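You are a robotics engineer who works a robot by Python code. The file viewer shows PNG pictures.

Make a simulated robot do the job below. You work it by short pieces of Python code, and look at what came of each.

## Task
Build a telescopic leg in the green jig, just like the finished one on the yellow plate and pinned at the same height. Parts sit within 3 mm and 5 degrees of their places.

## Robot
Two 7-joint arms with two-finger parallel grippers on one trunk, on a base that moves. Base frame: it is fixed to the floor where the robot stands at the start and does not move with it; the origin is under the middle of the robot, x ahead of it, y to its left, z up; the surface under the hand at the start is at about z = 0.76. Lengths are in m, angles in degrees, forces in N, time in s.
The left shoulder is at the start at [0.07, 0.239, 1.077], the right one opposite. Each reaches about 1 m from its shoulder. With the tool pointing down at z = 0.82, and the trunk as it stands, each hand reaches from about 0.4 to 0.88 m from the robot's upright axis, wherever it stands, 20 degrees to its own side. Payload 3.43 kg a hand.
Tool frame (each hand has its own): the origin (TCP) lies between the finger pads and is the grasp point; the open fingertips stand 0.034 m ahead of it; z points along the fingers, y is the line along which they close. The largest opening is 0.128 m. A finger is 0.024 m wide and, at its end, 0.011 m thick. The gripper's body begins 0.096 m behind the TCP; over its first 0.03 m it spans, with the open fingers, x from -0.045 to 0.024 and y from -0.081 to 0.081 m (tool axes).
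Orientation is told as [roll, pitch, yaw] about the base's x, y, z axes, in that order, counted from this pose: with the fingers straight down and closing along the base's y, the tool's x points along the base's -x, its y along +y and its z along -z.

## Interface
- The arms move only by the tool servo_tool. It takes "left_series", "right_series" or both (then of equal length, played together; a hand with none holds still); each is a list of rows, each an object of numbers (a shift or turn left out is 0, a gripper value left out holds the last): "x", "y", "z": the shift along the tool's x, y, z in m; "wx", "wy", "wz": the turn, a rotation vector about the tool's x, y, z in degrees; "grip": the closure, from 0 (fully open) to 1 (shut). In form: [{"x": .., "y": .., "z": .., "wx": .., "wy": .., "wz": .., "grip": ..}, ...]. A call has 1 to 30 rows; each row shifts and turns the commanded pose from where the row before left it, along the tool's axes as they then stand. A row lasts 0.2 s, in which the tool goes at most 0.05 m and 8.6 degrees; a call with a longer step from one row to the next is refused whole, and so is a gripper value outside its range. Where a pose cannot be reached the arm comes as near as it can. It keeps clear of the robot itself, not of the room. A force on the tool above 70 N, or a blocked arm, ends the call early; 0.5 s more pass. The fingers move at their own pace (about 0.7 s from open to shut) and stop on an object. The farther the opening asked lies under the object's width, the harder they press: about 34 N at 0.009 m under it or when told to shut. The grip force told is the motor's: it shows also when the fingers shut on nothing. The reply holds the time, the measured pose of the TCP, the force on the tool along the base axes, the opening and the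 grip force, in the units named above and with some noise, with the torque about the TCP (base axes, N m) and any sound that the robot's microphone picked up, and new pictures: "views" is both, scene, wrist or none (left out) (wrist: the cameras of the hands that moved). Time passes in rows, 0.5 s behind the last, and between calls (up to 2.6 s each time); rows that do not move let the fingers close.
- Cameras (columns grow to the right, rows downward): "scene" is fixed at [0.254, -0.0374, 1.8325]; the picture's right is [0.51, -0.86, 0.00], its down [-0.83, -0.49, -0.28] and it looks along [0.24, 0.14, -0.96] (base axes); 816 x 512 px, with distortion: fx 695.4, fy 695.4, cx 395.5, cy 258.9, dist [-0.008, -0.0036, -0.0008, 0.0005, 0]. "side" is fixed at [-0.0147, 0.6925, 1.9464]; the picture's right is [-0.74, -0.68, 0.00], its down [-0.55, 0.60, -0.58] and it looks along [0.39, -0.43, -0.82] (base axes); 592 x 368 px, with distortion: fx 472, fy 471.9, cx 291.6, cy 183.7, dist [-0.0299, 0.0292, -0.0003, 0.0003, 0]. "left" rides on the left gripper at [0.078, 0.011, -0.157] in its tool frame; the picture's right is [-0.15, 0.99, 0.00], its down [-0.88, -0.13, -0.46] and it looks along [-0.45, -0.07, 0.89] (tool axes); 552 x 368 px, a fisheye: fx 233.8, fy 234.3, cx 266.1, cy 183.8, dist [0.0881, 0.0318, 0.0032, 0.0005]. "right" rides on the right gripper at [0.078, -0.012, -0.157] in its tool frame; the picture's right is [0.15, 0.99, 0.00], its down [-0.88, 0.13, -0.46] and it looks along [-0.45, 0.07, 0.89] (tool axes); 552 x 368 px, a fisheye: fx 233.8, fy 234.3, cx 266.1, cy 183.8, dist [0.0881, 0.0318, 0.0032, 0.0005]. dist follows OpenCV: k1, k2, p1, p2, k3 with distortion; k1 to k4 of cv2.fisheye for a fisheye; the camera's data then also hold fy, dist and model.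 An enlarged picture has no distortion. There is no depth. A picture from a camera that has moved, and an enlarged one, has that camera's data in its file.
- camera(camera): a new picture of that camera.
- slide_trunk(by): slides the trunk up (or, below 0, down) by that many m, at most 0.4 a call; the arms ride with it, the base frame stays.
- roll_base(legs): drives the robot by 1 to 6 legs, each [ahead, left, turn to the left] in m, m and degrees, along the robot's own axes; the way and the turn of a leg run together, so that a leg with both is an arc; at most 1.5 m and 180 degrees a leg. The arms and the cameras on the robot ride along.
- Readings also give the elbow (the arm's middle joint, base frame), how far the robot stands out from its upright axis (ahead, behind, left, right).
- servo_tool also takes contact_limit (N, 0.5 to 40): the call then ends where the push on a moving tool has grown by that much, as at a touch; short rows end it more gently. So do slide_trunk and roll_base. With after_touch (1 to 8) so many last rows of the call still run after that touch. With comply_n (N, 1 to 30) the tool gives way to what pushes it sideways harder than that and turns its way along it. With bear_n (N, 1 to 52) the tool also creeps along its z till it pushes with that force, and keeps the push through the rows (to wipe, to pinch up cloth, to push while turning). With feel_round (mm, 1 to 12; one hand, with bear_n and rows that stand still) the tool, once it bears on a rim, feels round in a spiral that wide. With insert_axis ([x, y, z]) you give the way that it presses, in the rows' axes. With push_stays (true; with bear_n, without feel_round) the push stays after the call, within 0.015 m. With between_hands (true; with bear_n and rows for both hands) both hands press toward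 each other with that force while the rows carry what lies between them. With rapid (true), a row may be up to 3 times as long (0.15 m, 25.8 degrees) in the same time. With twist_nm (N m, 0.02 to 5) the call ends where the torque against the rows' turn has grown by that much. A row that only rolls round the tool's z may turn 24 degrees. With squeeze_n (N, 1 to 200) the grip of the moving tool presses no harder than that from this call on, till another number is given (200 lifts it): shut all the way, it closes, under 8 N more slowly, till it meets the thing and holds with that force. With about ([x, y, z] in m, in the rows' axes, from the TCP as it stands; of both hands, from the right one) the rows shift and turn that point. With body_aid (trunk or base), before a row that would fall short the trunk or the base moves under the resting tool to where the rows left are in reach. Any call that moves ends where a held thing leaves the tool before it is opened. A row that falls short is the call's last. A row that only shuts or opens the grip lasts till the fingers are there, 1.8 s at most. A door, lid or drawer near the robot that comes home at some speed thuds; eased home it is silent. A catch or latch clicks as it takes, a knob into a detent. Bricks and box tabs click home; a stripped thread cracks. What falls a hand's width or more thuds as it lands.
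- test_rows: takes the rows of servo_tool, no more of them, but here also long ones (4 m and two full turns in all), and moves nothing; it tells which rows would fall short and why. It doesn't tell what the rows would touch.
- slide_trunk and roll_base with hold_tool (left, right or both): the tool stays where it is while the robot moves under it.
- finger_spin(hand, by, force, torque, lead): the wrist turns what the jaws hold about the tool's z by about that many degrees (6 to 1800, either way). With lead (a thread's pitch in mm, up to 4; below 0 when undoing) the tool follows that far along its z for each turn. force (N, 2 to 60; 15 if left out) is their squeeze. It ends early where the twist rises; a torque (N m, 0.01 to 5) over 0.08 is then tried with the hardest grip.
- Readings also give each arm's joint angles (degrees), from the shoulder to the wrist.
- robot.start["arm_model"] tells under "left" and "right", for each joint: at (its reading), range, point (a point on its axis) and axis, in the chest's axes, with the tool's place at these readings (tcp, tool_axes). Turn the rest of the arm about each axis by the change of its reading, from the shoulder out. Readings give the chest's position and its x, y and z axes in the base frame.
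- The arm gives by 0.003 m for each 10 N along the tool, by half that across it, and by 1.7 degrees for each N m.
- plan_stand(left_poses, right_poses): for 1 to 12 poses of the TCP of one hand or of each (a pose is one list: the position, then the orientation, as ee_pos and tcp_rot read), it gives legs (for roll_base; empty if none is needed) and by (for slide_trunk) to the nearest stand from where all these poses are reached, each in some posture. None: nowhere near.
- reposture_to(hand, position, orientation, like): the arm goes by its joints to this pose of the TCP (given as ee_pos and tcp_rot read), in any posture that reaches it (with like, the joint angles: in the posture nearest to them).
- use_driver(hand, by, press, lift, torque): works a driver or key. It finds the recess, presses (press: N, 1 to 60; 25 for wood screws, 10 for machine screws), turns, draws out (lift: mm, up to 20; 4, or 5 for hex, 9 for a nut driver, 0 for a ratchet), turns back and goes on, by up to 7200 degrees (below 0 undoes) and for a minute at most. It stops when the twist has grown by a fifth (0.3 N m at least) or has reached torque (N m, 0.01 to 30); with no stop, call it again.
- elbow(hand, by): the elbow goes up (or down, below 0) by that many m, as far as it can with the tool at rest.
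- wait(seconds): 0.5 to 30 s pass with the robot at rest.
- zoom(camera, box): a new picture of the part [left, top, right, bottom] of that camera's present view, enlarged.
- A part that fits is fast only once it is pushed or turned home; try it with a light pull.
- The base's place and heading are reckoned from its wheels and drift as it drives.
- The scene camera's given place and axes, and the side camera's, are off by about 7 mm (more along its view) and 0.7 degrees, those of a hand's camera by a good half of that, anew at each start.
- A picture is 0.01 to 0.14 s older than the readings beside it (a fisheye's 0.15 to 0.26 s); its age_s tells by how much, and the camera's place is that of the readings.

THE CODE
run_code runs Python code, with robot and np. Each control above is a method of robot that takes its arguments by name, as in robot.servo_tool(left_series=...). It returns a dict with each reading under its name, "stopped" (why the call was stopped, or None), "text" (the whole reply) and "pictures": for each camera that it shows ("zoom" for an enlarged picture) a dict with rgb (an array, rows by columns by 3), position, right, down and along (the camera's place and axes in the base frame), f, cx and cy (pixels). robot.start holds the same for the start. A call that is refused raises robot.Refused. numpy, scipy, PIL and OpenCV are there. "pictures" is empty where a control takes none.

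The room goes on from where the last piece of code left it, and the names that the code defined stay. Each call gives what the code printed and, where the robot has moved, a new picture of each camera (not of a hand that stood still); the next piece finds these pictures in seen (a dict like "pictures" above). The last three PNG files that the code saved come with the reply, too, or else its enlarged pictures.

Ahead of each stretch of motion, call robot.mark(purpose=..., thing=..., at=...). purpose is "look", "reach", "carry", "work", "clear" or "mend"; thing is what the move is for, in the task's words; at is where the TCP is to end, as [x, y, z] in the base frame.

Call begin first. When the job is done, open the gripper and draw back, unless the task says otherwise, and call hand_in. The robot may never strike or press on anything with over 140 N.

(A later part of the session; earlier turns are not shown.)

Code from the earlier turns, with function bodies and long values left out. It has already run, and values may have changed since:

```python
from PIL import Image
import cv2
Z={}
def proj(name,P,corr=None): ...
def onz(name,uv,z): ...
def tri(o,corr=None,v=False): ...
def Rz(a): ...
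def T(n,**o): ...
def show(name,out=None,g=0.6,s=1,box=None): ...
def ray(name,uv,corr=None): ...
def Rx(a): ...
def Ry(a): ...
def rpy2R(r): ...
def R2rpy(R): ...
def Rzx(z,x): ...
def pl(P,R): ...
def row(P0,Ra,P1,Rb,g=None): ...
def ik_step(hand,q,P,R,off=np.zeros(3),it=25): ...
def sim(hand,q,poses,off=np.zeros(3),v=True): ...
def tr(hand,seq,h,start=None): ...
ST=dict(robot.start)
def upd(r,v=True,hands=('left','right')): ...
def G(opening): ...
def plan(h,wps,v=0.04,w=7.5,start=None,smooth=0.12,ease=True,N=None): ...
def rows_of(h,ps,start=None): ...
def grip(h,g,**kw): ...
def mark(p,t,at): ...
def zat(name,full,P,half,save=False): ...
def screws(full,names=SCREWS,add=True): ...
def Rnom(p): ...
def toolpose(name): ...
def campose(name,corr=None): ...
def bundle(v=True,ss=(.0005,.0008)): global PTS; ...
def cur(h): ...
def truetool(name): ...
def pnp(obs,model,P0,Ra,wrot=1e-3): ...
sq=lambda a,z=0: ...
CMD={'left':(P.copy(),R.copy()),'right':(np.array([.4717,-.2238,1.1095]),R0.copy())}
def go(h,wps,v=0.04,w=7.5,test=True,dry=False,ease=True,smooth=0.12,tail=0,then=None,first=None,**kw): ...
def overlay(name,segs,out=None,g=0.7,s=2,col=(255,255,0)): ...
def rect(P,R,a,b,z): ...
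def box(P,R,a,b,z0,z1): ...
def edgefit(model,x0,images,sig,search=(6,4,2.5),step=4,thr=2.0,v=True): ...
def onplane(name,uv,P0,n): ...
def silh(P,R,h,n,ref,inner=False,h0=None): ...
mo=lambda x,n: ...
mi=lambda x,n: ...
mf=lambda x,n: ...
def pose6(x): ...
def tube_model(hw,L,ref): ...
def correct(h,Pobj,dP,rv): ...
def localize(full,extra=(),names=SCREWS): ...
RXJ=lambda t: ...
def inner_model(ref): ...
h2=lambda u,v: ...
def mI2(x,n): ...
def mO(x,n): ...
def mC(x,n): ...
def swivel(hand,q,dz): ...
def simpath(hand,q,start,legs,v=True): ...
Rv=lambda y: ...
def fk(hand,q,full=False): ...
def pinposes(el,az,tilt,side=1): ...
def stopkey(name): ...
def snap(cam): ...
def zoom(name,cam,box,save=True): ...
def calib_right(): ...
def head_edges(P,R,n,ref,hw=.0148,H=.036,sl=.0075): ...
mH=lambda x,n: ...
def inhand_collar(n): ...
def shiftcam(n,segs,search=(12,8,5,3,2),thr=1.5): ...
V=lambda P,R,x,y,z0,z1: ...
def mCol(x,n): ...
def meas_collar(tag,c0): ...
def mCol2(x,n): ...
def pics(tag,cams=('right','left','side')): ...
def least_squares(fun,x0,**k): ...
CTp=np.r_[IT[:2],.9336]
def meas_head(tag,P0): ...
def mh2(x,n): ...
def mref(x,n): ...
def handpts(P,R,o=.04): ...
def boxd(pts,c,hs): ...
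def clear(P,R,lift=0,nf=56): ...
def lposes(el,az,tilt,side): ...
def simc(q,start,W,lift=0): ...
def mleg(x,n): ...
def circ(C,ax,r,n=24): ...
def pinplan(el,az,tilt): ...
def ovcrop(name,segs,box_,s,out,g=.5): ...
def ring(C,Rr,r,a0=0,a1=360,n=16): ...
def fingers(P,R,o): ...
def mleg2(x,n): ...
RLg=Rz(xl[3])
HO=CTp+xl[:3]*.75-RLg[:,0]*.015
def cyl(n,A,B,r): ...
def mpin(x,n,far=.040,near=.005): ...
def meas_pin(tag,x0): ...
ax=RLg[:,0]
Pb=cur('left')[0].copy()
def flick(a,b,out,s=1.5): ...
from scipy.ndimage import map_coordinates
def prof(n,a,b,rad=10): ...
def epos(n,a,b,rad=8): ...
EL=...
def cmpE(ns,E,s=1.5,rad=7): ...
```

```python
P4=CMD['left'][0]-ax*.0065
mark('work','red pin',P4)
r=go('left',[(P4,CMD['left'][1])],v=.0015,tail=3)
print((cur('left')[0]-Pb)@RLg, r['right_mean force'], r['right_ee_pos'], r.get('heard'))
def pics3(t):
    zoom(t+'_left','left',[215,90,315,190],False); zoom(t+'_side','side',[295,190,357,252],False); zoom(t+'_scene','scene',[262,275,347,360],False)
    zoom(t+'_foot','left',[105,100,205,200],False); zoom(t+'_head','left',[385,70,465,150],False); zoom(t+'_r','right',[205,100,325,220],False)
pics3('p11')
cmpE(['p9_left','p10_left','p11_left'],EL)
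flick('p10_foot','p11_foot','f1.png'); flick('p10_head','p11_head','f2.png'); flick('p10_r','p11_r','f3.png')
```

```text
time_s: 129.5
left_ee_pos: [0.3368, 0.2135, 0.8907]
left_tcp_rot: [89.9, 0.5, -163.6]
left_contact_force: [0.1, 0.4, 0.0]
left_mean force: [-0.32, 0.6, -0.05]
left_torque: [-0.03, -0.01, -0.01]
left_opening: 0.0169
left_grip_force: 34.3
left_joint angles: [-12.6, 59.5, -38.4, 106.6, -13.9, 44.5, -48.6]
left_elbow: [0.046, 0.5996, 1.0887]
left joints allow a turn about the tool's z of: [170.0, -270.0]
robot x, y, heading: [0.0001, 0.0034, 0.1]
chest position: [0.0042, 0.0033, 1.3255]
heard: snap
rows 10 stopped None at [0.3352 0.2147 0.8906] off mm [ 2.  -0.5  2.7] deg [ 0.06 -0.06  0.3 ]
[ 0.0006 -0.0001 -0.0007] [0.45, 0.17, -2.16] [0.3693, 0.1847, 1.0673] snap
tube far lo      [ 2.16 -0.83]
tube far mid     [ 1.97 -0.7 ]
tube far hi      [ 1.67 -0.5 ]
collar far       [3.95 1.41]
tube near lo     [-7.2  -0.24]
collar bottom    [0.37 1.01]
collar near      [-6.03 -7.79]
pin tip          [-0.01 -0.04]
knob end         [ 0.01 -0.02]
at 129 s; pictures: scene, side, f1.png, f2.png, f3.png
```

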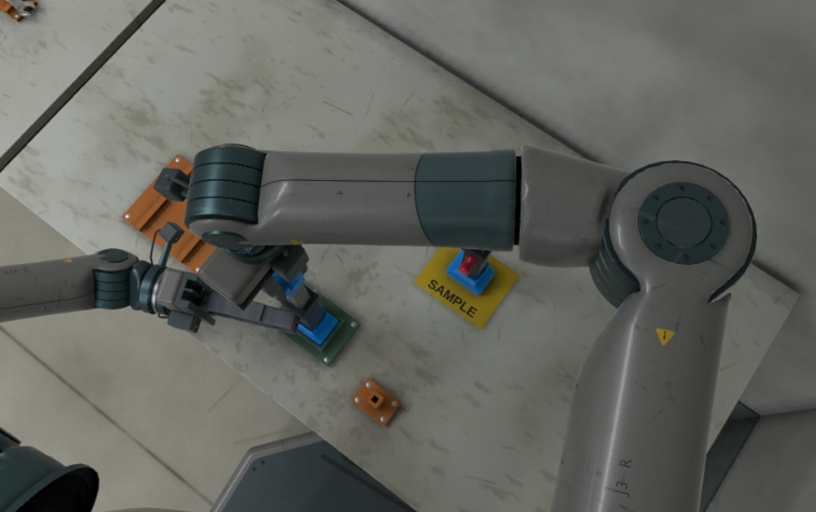

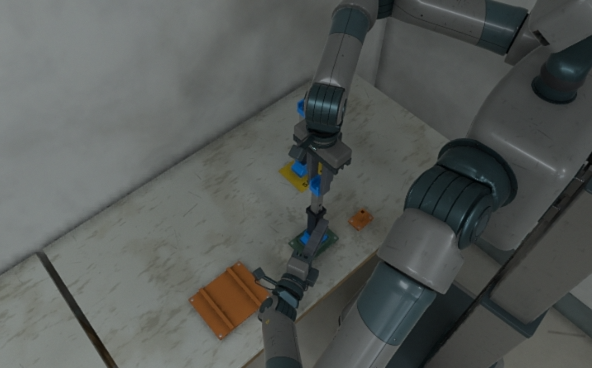

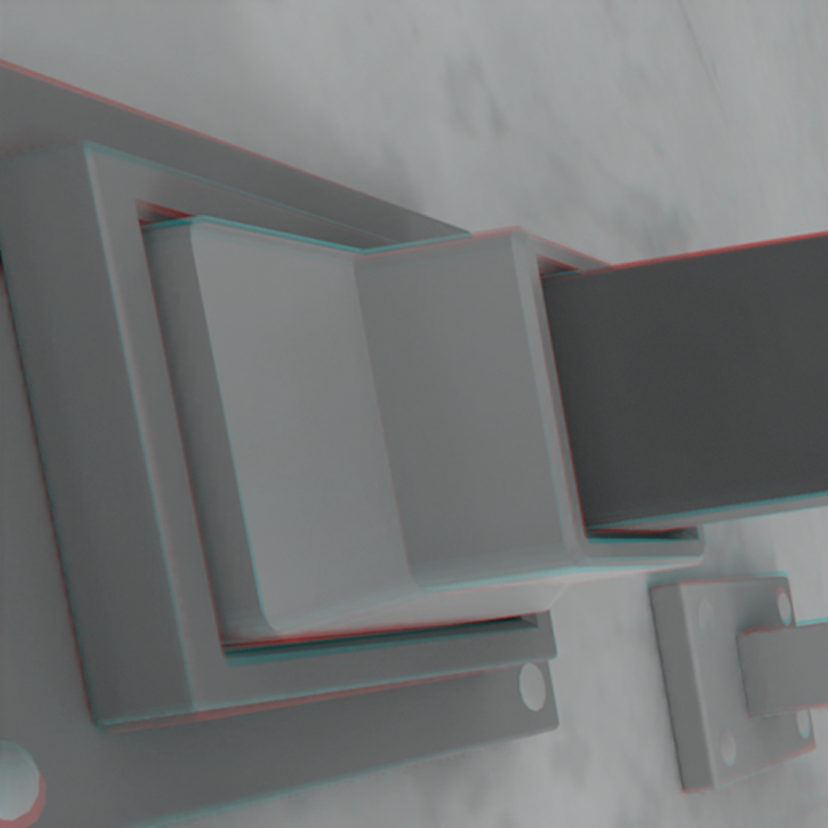

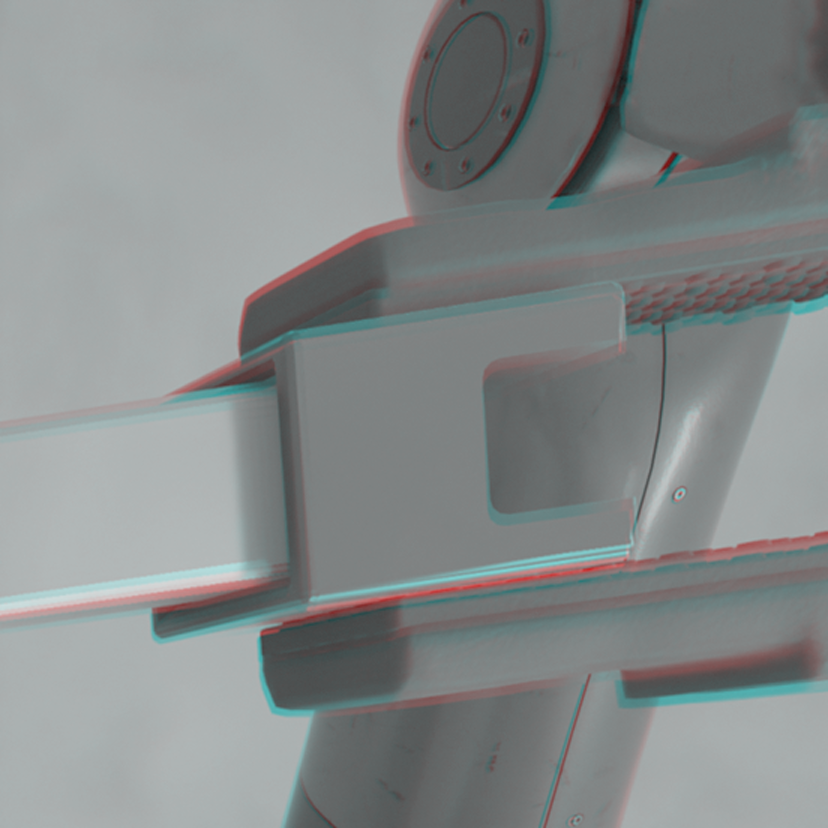

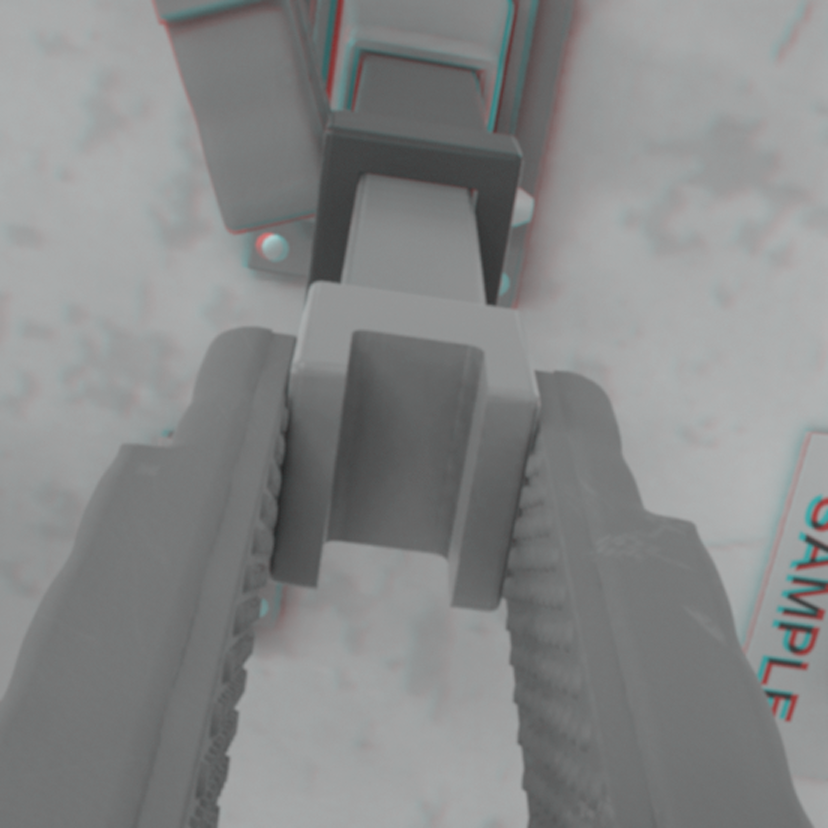

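```python
P5=CMD['left'][0]-ax*.003
mark('work','red pin',P5)
r=go('left',[(P5,CMD['left'][1])],v=.0008,tail=3,contact_limit=4,ease=False)
print((cur('left')[0]-Pb)@RLg, r['right_mean force'], r['right_ee_pos'], r.get('heard'))
pics3('p12')
cmpE(['p9_left','p10_left','p11_left','p12_left'],EL)
flick('p11_left','p12_left','f1.png'); flick('p11_foot','p12_foot','f2.png'); flick('p11_scene','p12_scene','f3.png')
```

```text
time_s: 131.0
left_ee_pos: [0.3335, 0.2138, 0.8906]
left_tcp_rot: [89.9, 0.4, -163.5]
left_contact_force: [-0.3, 1.6, -1.0]
left_mean force: [0.5, 0.95, -0.41]
left_torque: [0.01, 0.06, 0.06]
left_opening: 0.0169
left_grip_force: 34.2
left_joint angles: [-13.1, 59.7, -38.2, 107.0, -13.8, 44.4, -48.9]
left_elbow: [0.0433, 0.598, 1.0867]
left joints allow a turn about the tool's z of: [170.0, -270.0]
robot x, y, heading: [0.0001, 0.0034, 0.1]
chest position: [0.0042, 0.0033, 1.3255]
rows 7 stopped None at [0.3337 0.2138 0.891 ] off mm [ 3.5 -1.7  3.1] deg [ 0.06 -0.1   0.38]
[-0.0007 -0.0011 -0.0003] [0.58, -0.28, -1.73] [0.3693, 0.1847, 1.0674] None
tube far lo      [ 2.16 -0.83 -3.12]
tube far mid     [ 1.97 -0.7   8.57]
tube far hi      [ 1.67 -0.5   3.38]
collar far       [3.95 1.41 9.93]
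tube near lo     [-7.2  -0.24 -7.28]
collar bottom    [0.37 1.01 3.67]
collar near      [-6.03 -7.79 -8.19]
pin tip          [-0.01 -0.04 -0.01]
knob end         [ 0.01 -0.02 -0.01]
at 131 s; pictures: scene, side, f1.png, f2.png, f3.png
```

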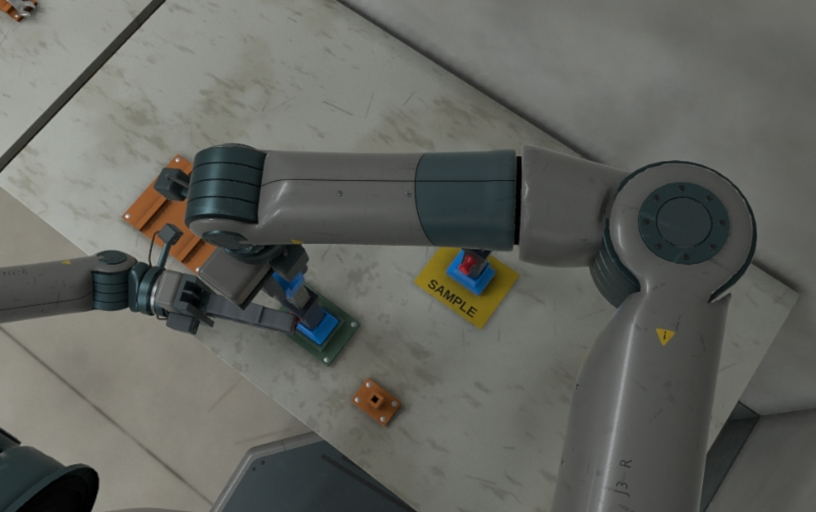

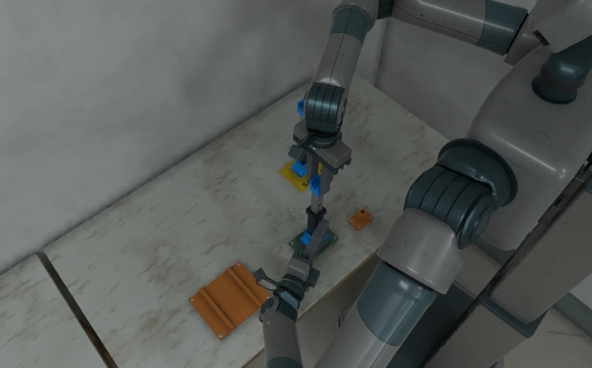

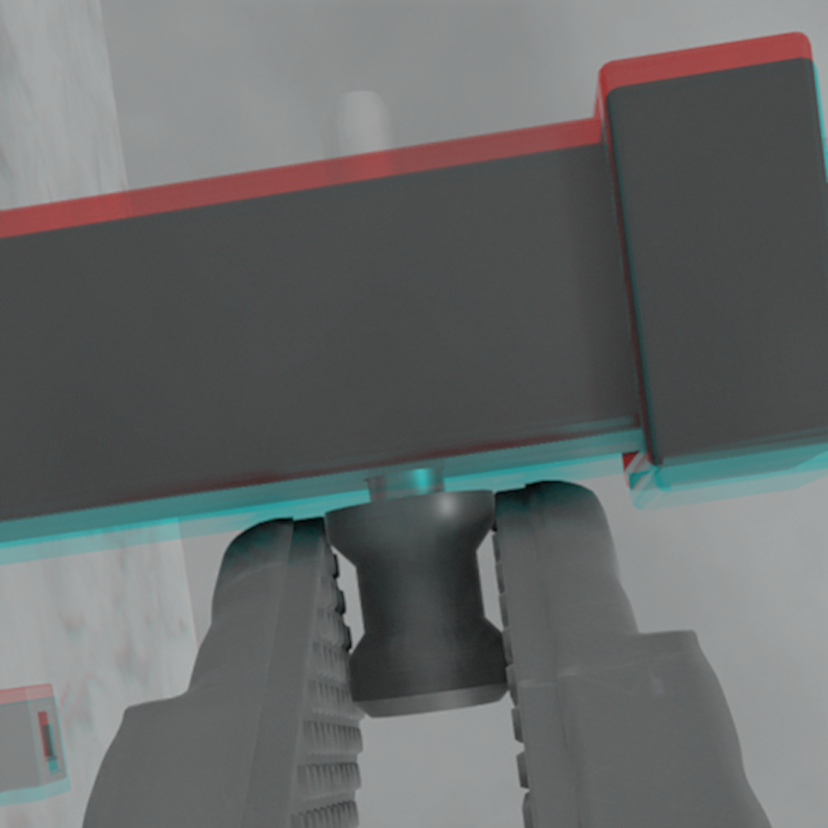

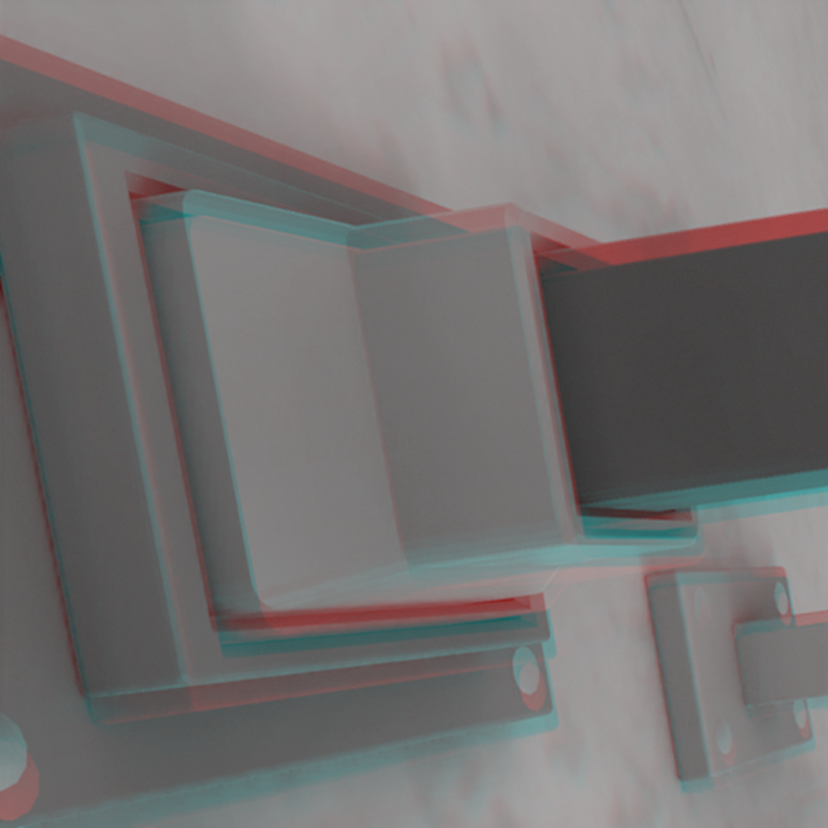

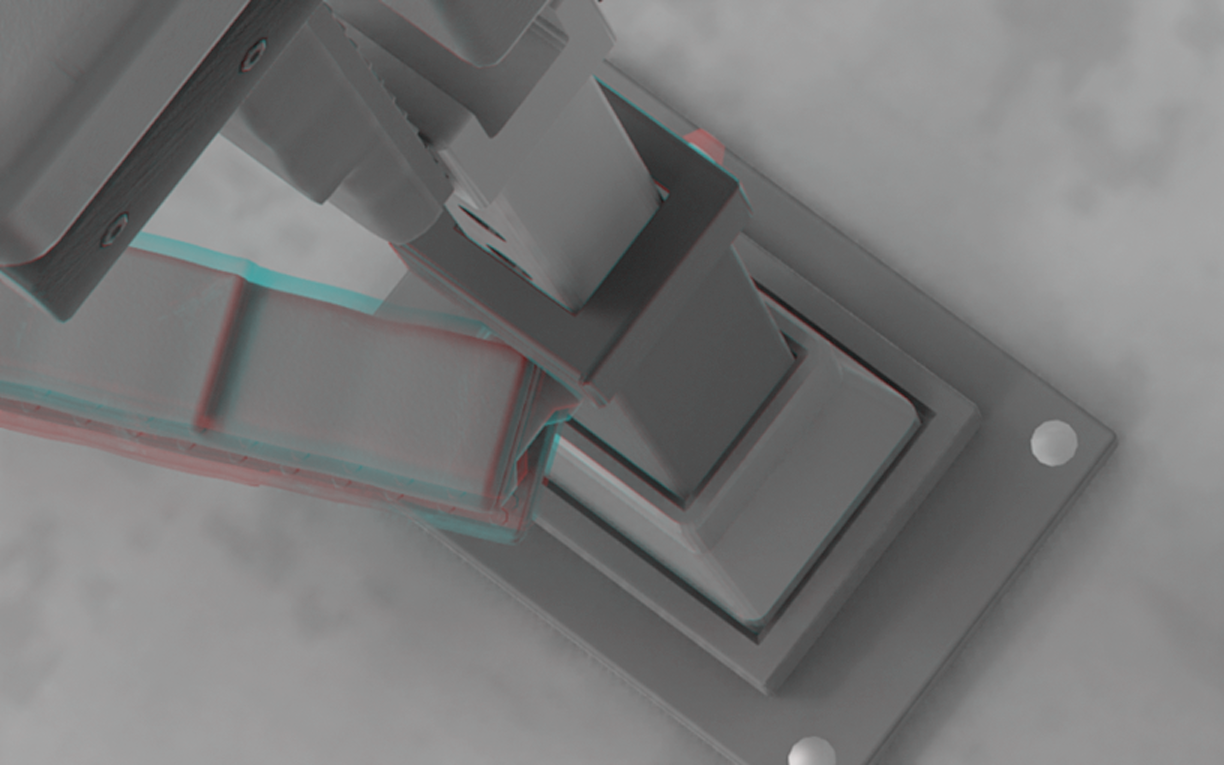

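```python
zoom('k12','left',[240,125,290,175],False); show('k12',out='k12c',g=.45,s=4,box=(100,190,460,320)); show('k10',out='k10c',g=.45,s=4,box=(100,190,460,320))
zoom('samp12','left',[225,5,280,60],False); show('samp12',g=.5,s=2)
```

```text
at 131 s; pictures: k12c.png, k10c.png, samp12.png
```

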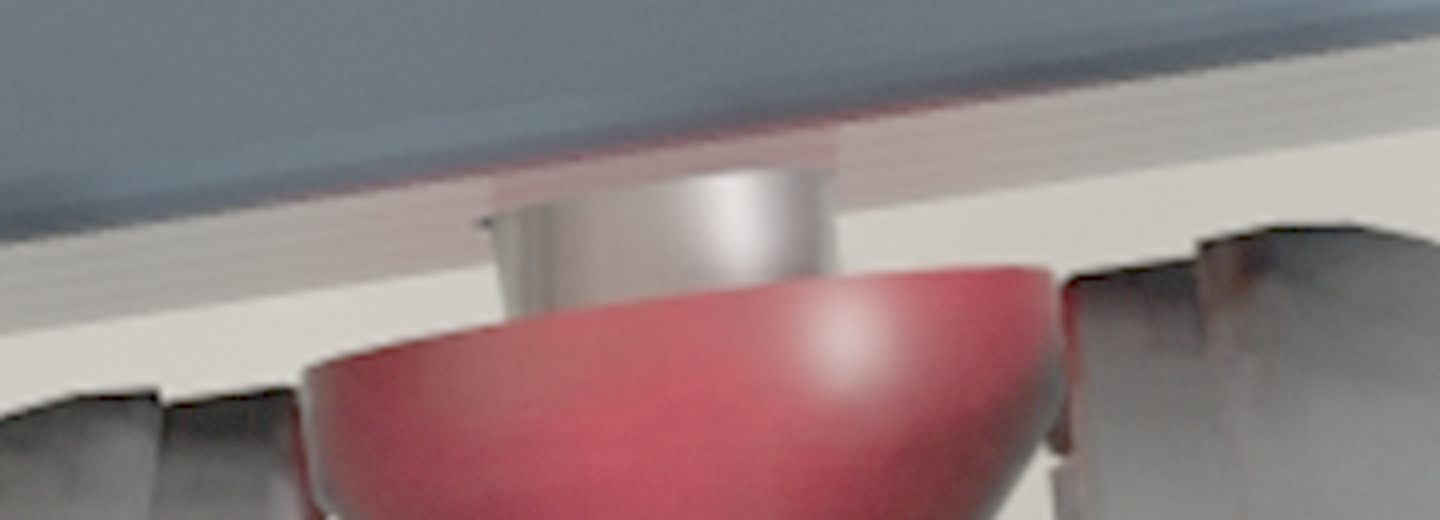

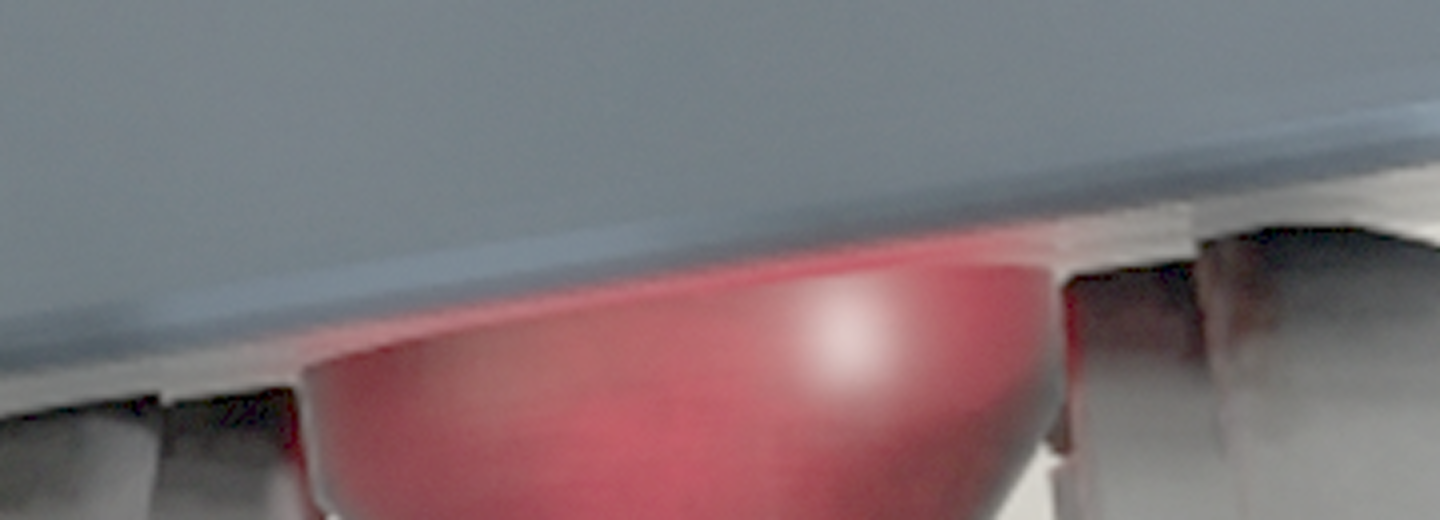

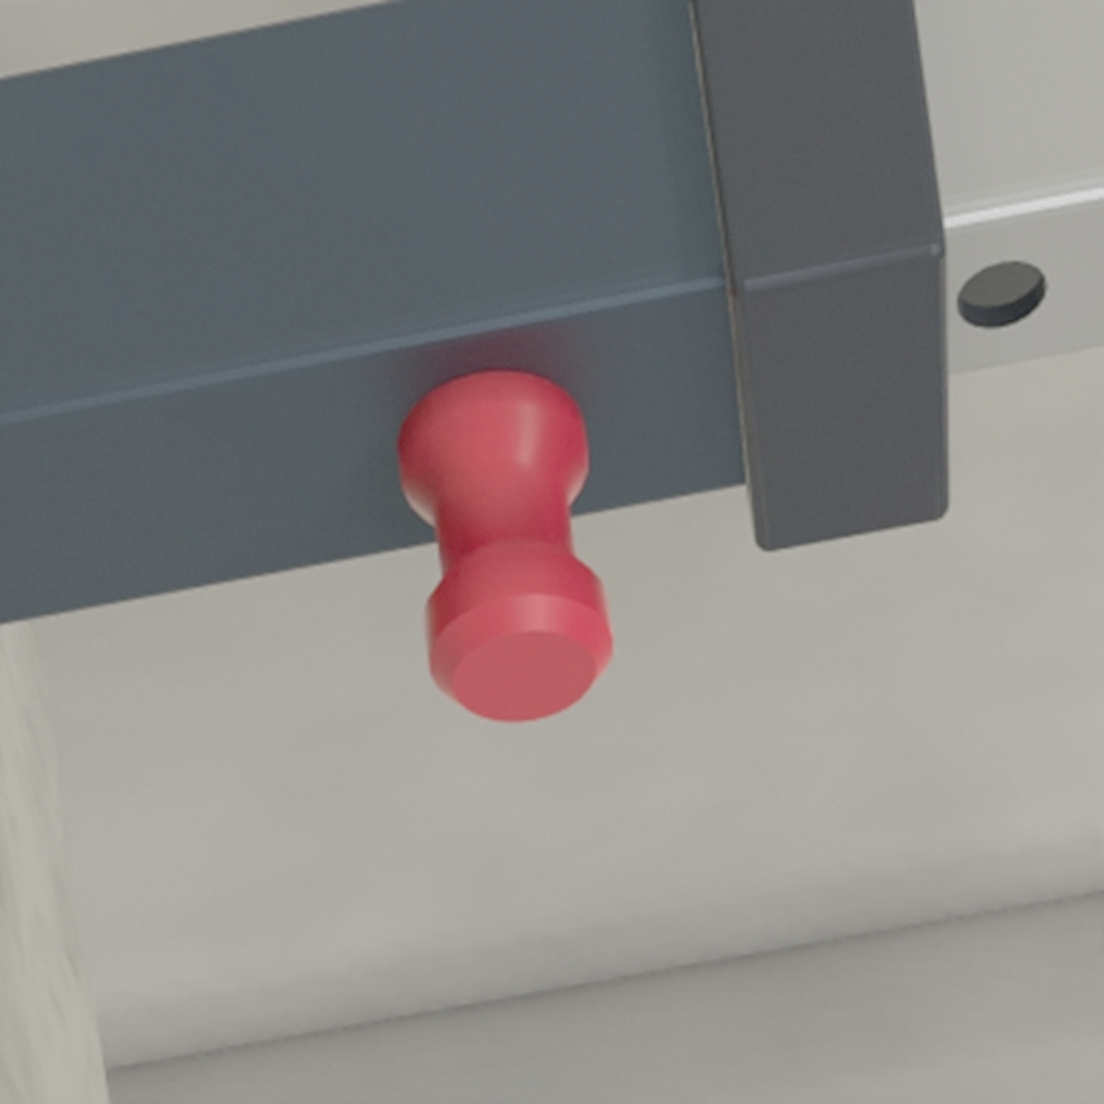

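```python
zoom('c12','left',[265,85,335,155],False); show('c12',g=.45,s=2)
zoom('c12s','scene',[282,283,322,323],False); show('c12s',g=.45,s=1.5)
show('p9_left',out='c9',g=.45,s=3,box=(300,0,552,360))
```

```text
at 131 s; pictures: c12.png, c12s.png, c9.png
```

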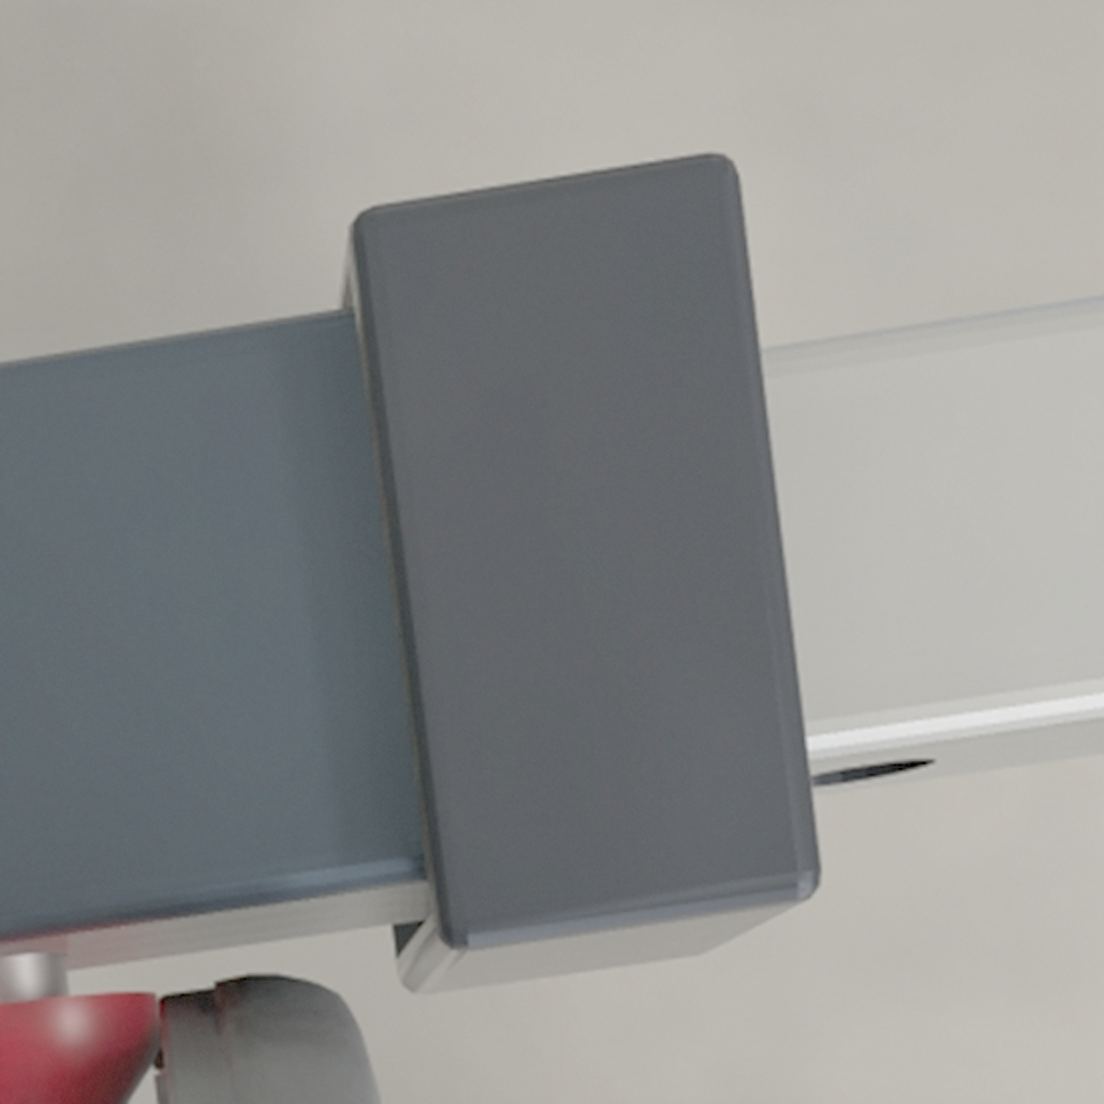

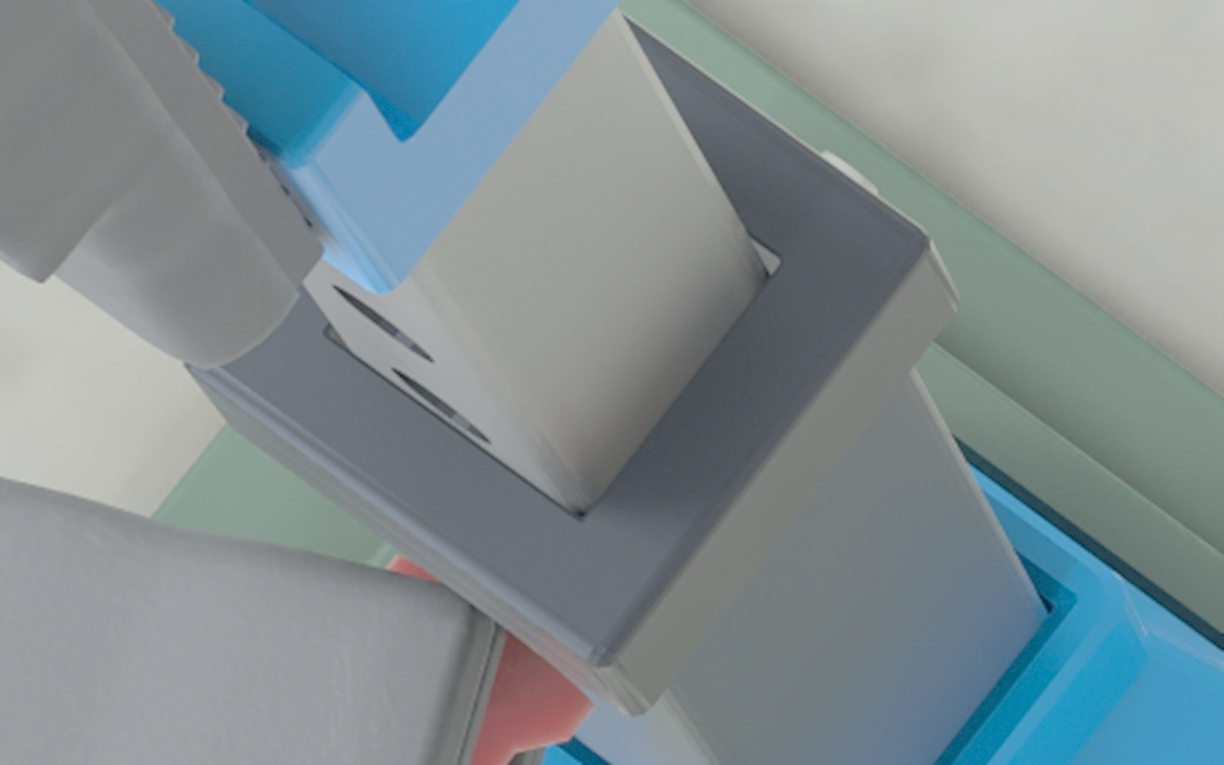

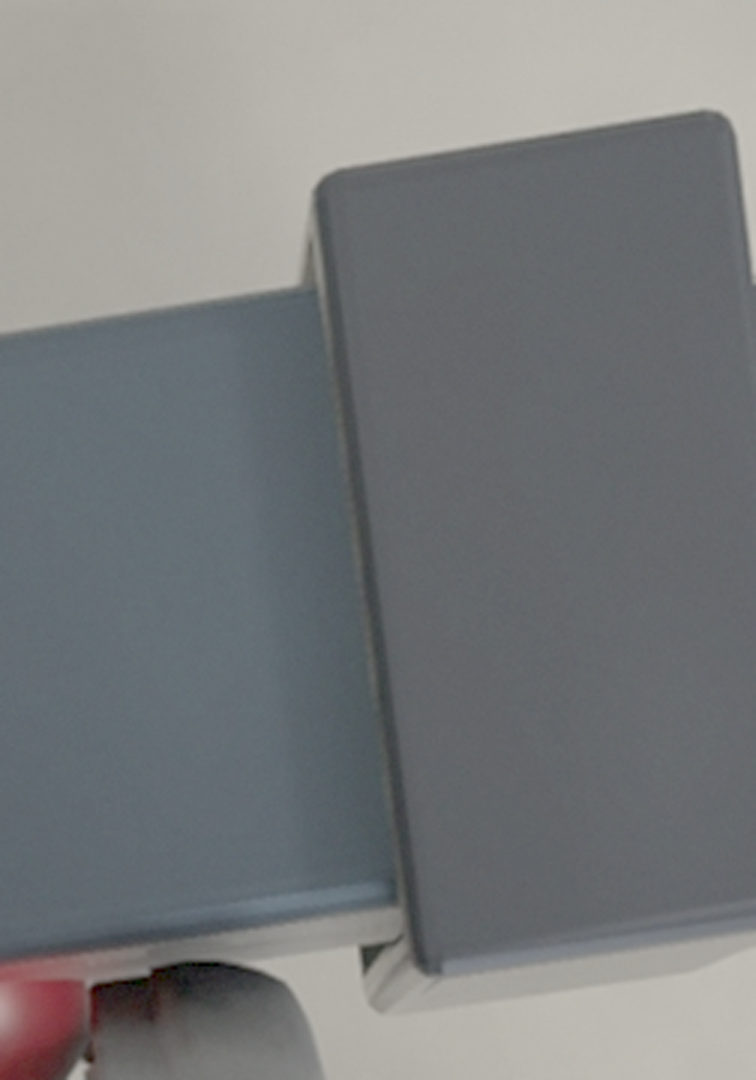

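```python
def linefit(n,a,b,rad=5,k=8):
    a=np.array(a,float); b=np.array(b,float); nn=np.array([a[1]-b[1],b[0]-a[0]]); nn/=np.linalg.norm(nn); pts=[]
    for i in range(k):
        p=a+(b-a)*i/k; q=a+(b-a)*(i+1)/k; pts.append((p+q)/2+nn*epos(n,p,q,rad))
    return np.array(pts)
def onleg(n,uv,y):
    C=np.r_[CTp[:2],0]; return np.array([(onplane(n,u,C+RLg[:,1]*y,RLg[:,1])-C)@RLg for u in uv])
def collar_off(n,dy,dx=0):
    o=np.array([dx,dy]); hw,hc=.0148,.0182; out={}
    for nm,a,b,y,sc,rad in [('tf',(150,218),(590,148),hw,1,4),('cf',(630,85),(795,59),hc,1,4),('tn',(590,479),(626,474),-hw,.8,2.5),('cn',(655,502),(780,483),-hc,.78,2.5)]:
        X=onleg(n,linefit(n,np.array(a)/1.5+o*sc,np.array(b)/1.5+o*sc,rad,k=8 if nm!='tn' else 3),y); pf=np.polyfit(X[:,2]-.924,X[:,0],1); out[nm]=(pf,X.mean(0))
    sl=out['tf'][0][0]; xs={k:v[1][0]-sl*(v[1][2]-.924) for k,v in out.items()}
    print(n,'overhang +x %.2f  -x %.2f  offset %.2f mm'%((xs['cf']-xs['tf'])*1e3,(xs['tn']-xs['cn'])*1e3,(xs['cf']-xs['tf']-xs['tn']+xs['cn'])*500),'tilt',np.round(np.degrees([out['cf'][0][0]-sl,out['cn'][0][0]-sl]),2))
for n,dy,dx in [('p9_left',0,0),('p10_left',3,0),('p11_left',.5,0),('p12_left',-17,-4)]: collar_off(n,dy,dx)
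```

```text
p9_left overhang +x 4.17  -x 3.93  offset 0.12 mm tilt [-0.02  0.2 ]
p10_left overhang +x 3.94  -x 4.09  offset -0.07 mm tilt [-0.1   0.04]
p11_left overhang +x 3.99  -x 3.98  offset 0.00 mm tilt [-0.04  0.57]
p12_left overhang +x 3.93  -x 3.73  offset 0.10 mm tilt [-0.09  0.19]
at 131 s; pictures: none, as the robot has not moved
```

```python
Pl,Rl=CMD['left']
P6=Pl-ax*.003
mark('mend','red pin',P6)
r=go('left',[(P6,Rl)],v=.002,first=G(.025),tail=1,then=1.0)
zoom('p13_left','left',[215,90,315,190],False); show('p13_left',g=.5,s=1.5)
```

```text
time_s: 133.0
left_ee_pos: [0.328, 0.2146, 0.8901]
left_tcp_rot: [90.2, 0.4, -163.4]
left_contact_force: [-0.5, -0.1, 1.6]
left_mean force: [-0.2, 0.18, 0.57]
left_torque: [-0.01, -0.11, 0.0]
left_opening: 0.0166
left_grip_force: 33.8
left_joint angles: [-13.7, 59.7, -38.0, 106.9, -13.5, 44.8, -49.4]
left_elbow: [0.0419, 0.5982, 1.092]
left joints allow a turn about the tool's z of: [170.0, -270.0]
robot x, y, heading: [0.0001, 0.0034, 0.1]
chest position: [0.0039, 0.0031, 1.3255]
rows 7 stopped None at [0.3301 0.2146 0.8893] off mm [ 2.9 -1.2  1.4] deg [-0.12 -0.07  0.38]
at 133 s; pictures: scene, left, side, p13_left.png
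```

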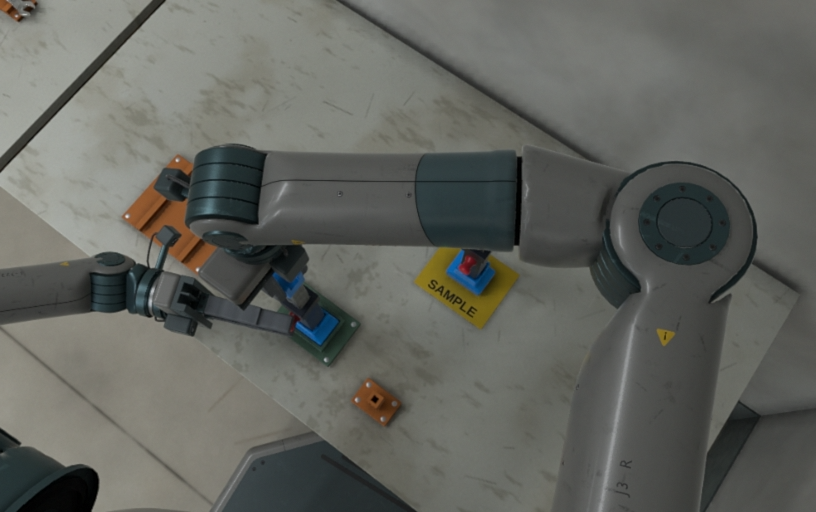

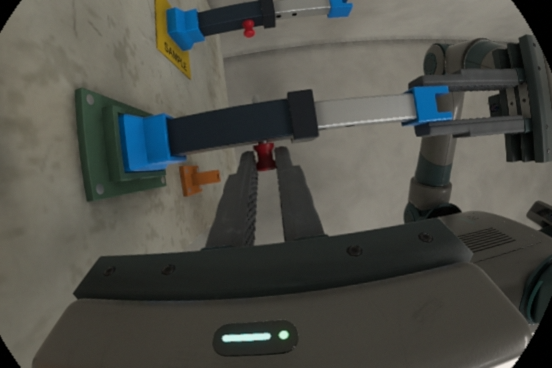

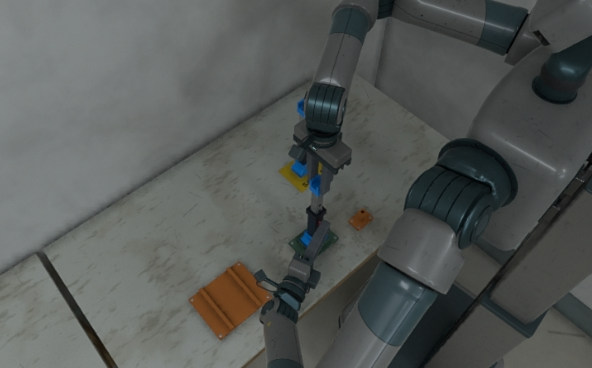

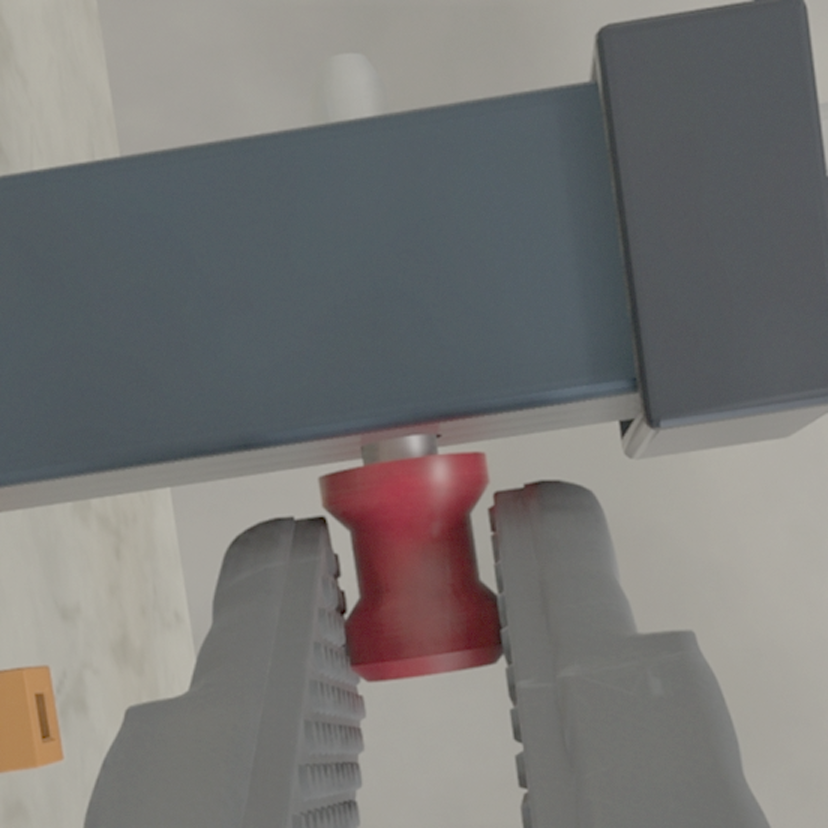

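```python
P7=CMD['left'][0]+ax*.0065
mark('work','red pin',P7)
r=go('left',[(P7,Rl)],v=.0007,contact_limit=6.5,tail=3,ease=False)
print(r['right_mean force'] if 'right_mean force' in r else r['right_contact_force'], r.get('heard'))
pics3('p14'); show('p14_left',g=.5,s=1.5)
zoom('k14','left',[240,125,290,175],False); show('k14',out='k14c',g=.45,s=4,box=(100,160,460,300))
```

```text
time_s: 135.8
left_ee_pos: [0.333, 0.2151, 0.8896]
left_tcp_rot: [90.1, 0.2, -163.8]
left_contact_force: [-5.3, 0.3, 0.5]
left_mean force: [-5.29, -0.15, 0.26]
left_torque: [0.01, -0.02, -0.13]
left_opening: 0.0166
left_grip_force: 34.3
left_joint angles: [-12.6, 59.6, -38.5, 106.4, -14.0, 45.3, -48.4]
left_elbow: [0.0453, 0.5997, 1.0926]
left joints allow a turn about the tool's z of: [170.0, -270.0]
robot x, y, heading: [0.0001, 0.0034, 0.1]
chest position: [0.0034, 0.0032, 1.3251]
rows 13 stopped None at [0.334  0.2145 0.8914] off mm [ 0.3 -0.6  3.5] deg [-0.25  0.09 -0.22]
[2.38, -0.08, -2.38] None
at 136 s; pictures: scene, left, side, p14_left.png, k14c.png
```

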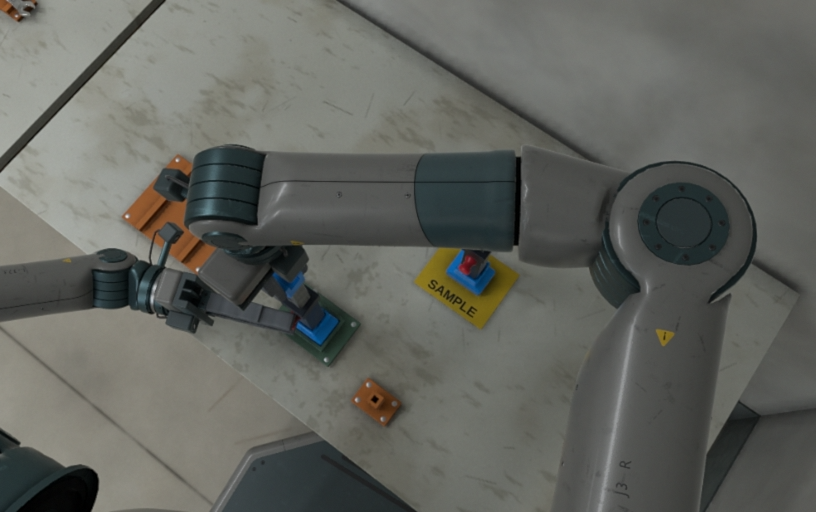

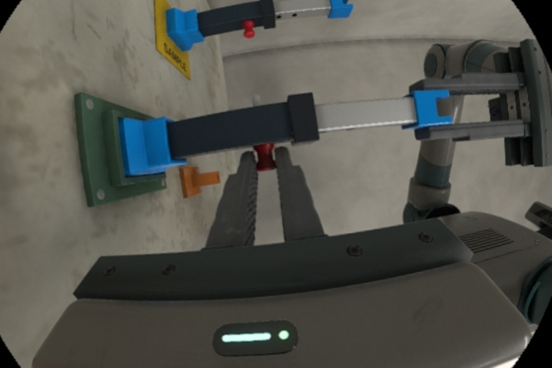

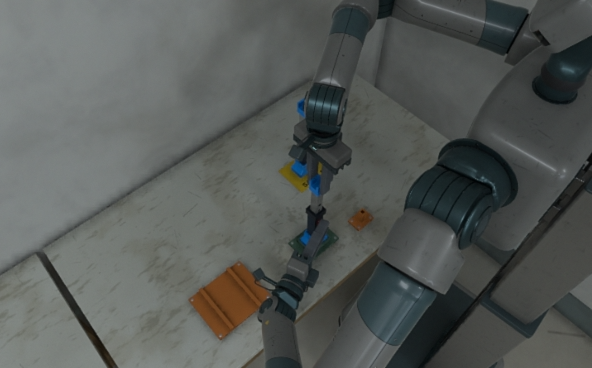

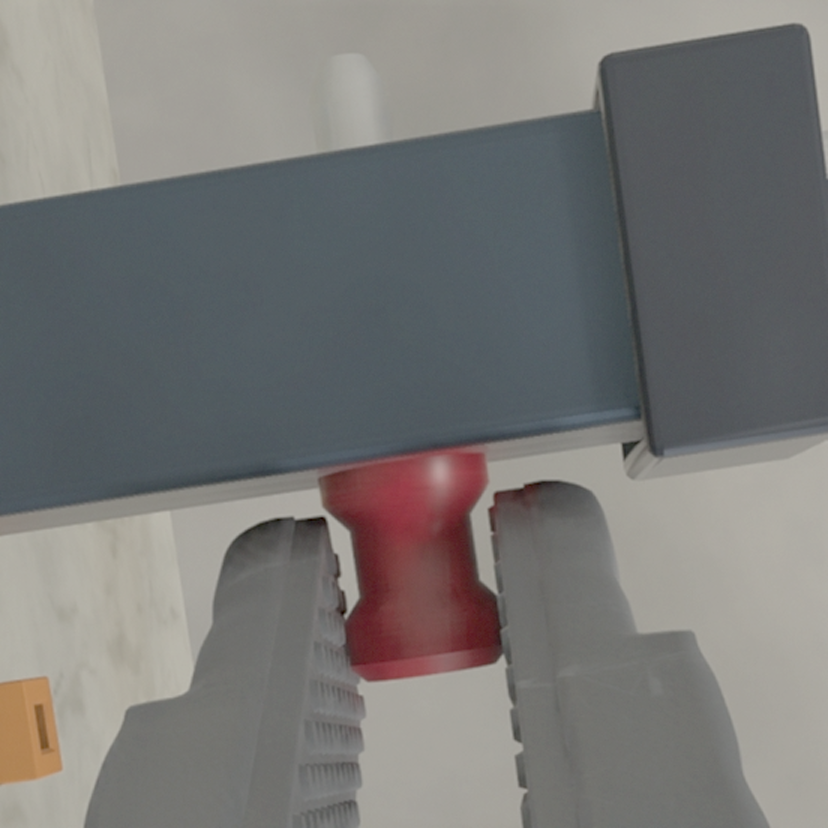

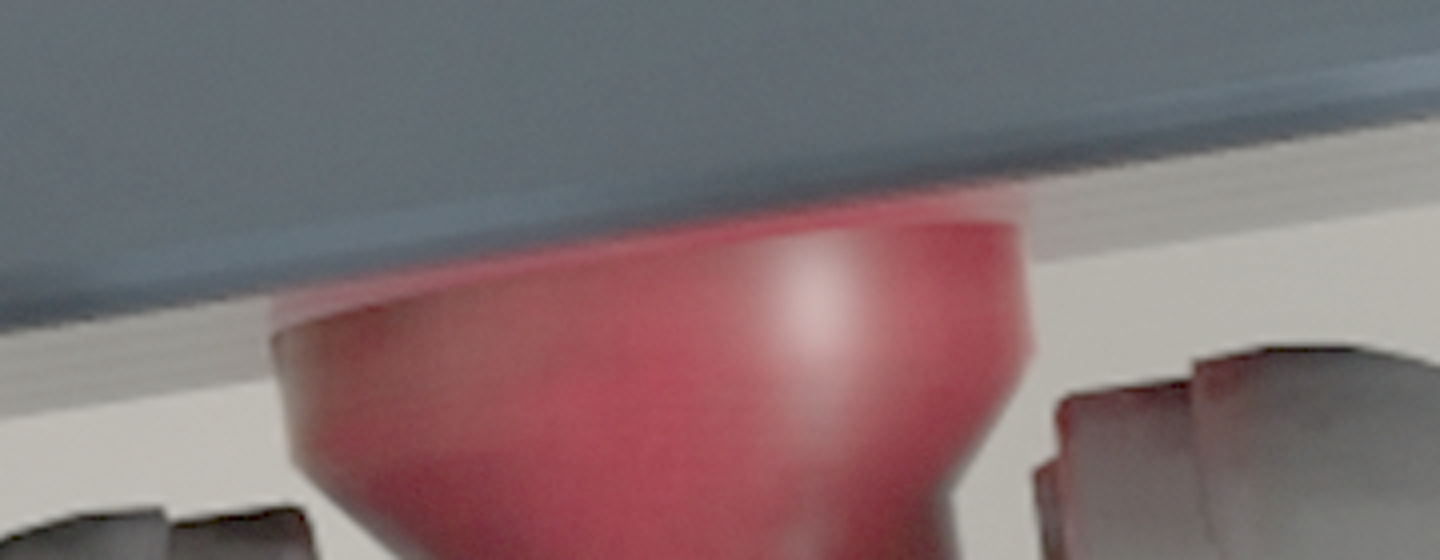

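```python
Pl,Rl=CMD['left']
Pe=Pl-ax*.002
Pout=Pe-Rl[:,2]*.13
mark('clear','red pin',Pout)
go('left',[(Pout,Rl)],dry=True)
print(simc(ST['left_joint angles'],CMD['left'],[(Pout,Rl)],.075))
r=go('left',[(Pe,Rl)],v=.002,tail=1,then=G(.029))
print(r.get('heard'))
zoom('p15_left','left',[215,90,315,190],False); show('p15_left',g=.5,s=1.5)
```

```text
6 every row is in reach
(array([-22.9463,  67.7702, -31.3464,  95.4719,  -5.6899,  63.8199, -56.0259]), "[-23.  68. -31.  95.  -6.  64. -56.] err 0.000 j6min 47 dq 5 mg 39 elb [0.03 0.63 1.15] {'leg': 0.038, 'legf': 0.006, 'rh': 0.108, 'table': 0.044, 'holder': 0.256}")
time_s: 137.5
left_ee_pos: [0.3329, 0.2148, 0.8898]
left_tcp_rot: [90.2, 0.2, -163.9]
left_contact_force: [-1.1, 0.1, 0.0]
left_mean force: [-1.9, 0.46, -0.28]
left_torque: [0.0, -0.04, -0.05]
left_opening: 0.0294
left_grip_force: 0.0
left_joint angles: [-12.8, 59.6, -38.4, 106.5, -13.9, 45.2, -48.5]
left_elbow: [0.0414, 0.5986, 1.0918]
left joints allow a turn about the tool's z of: [170.0, -270.0]
robot x, y, heading: [0.0001, 0.0034, 0.1]
chest position: [0.0037, 0.0033, 1.3251]
rows 5 stopped None at [0.3328 0.2142 0.8905] off mm [ 1.1 -1.2  2.6] deg [-0.25 -0.    0.02]
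None
at 138 s; pictures: scene, left, side, p15_left.png
```

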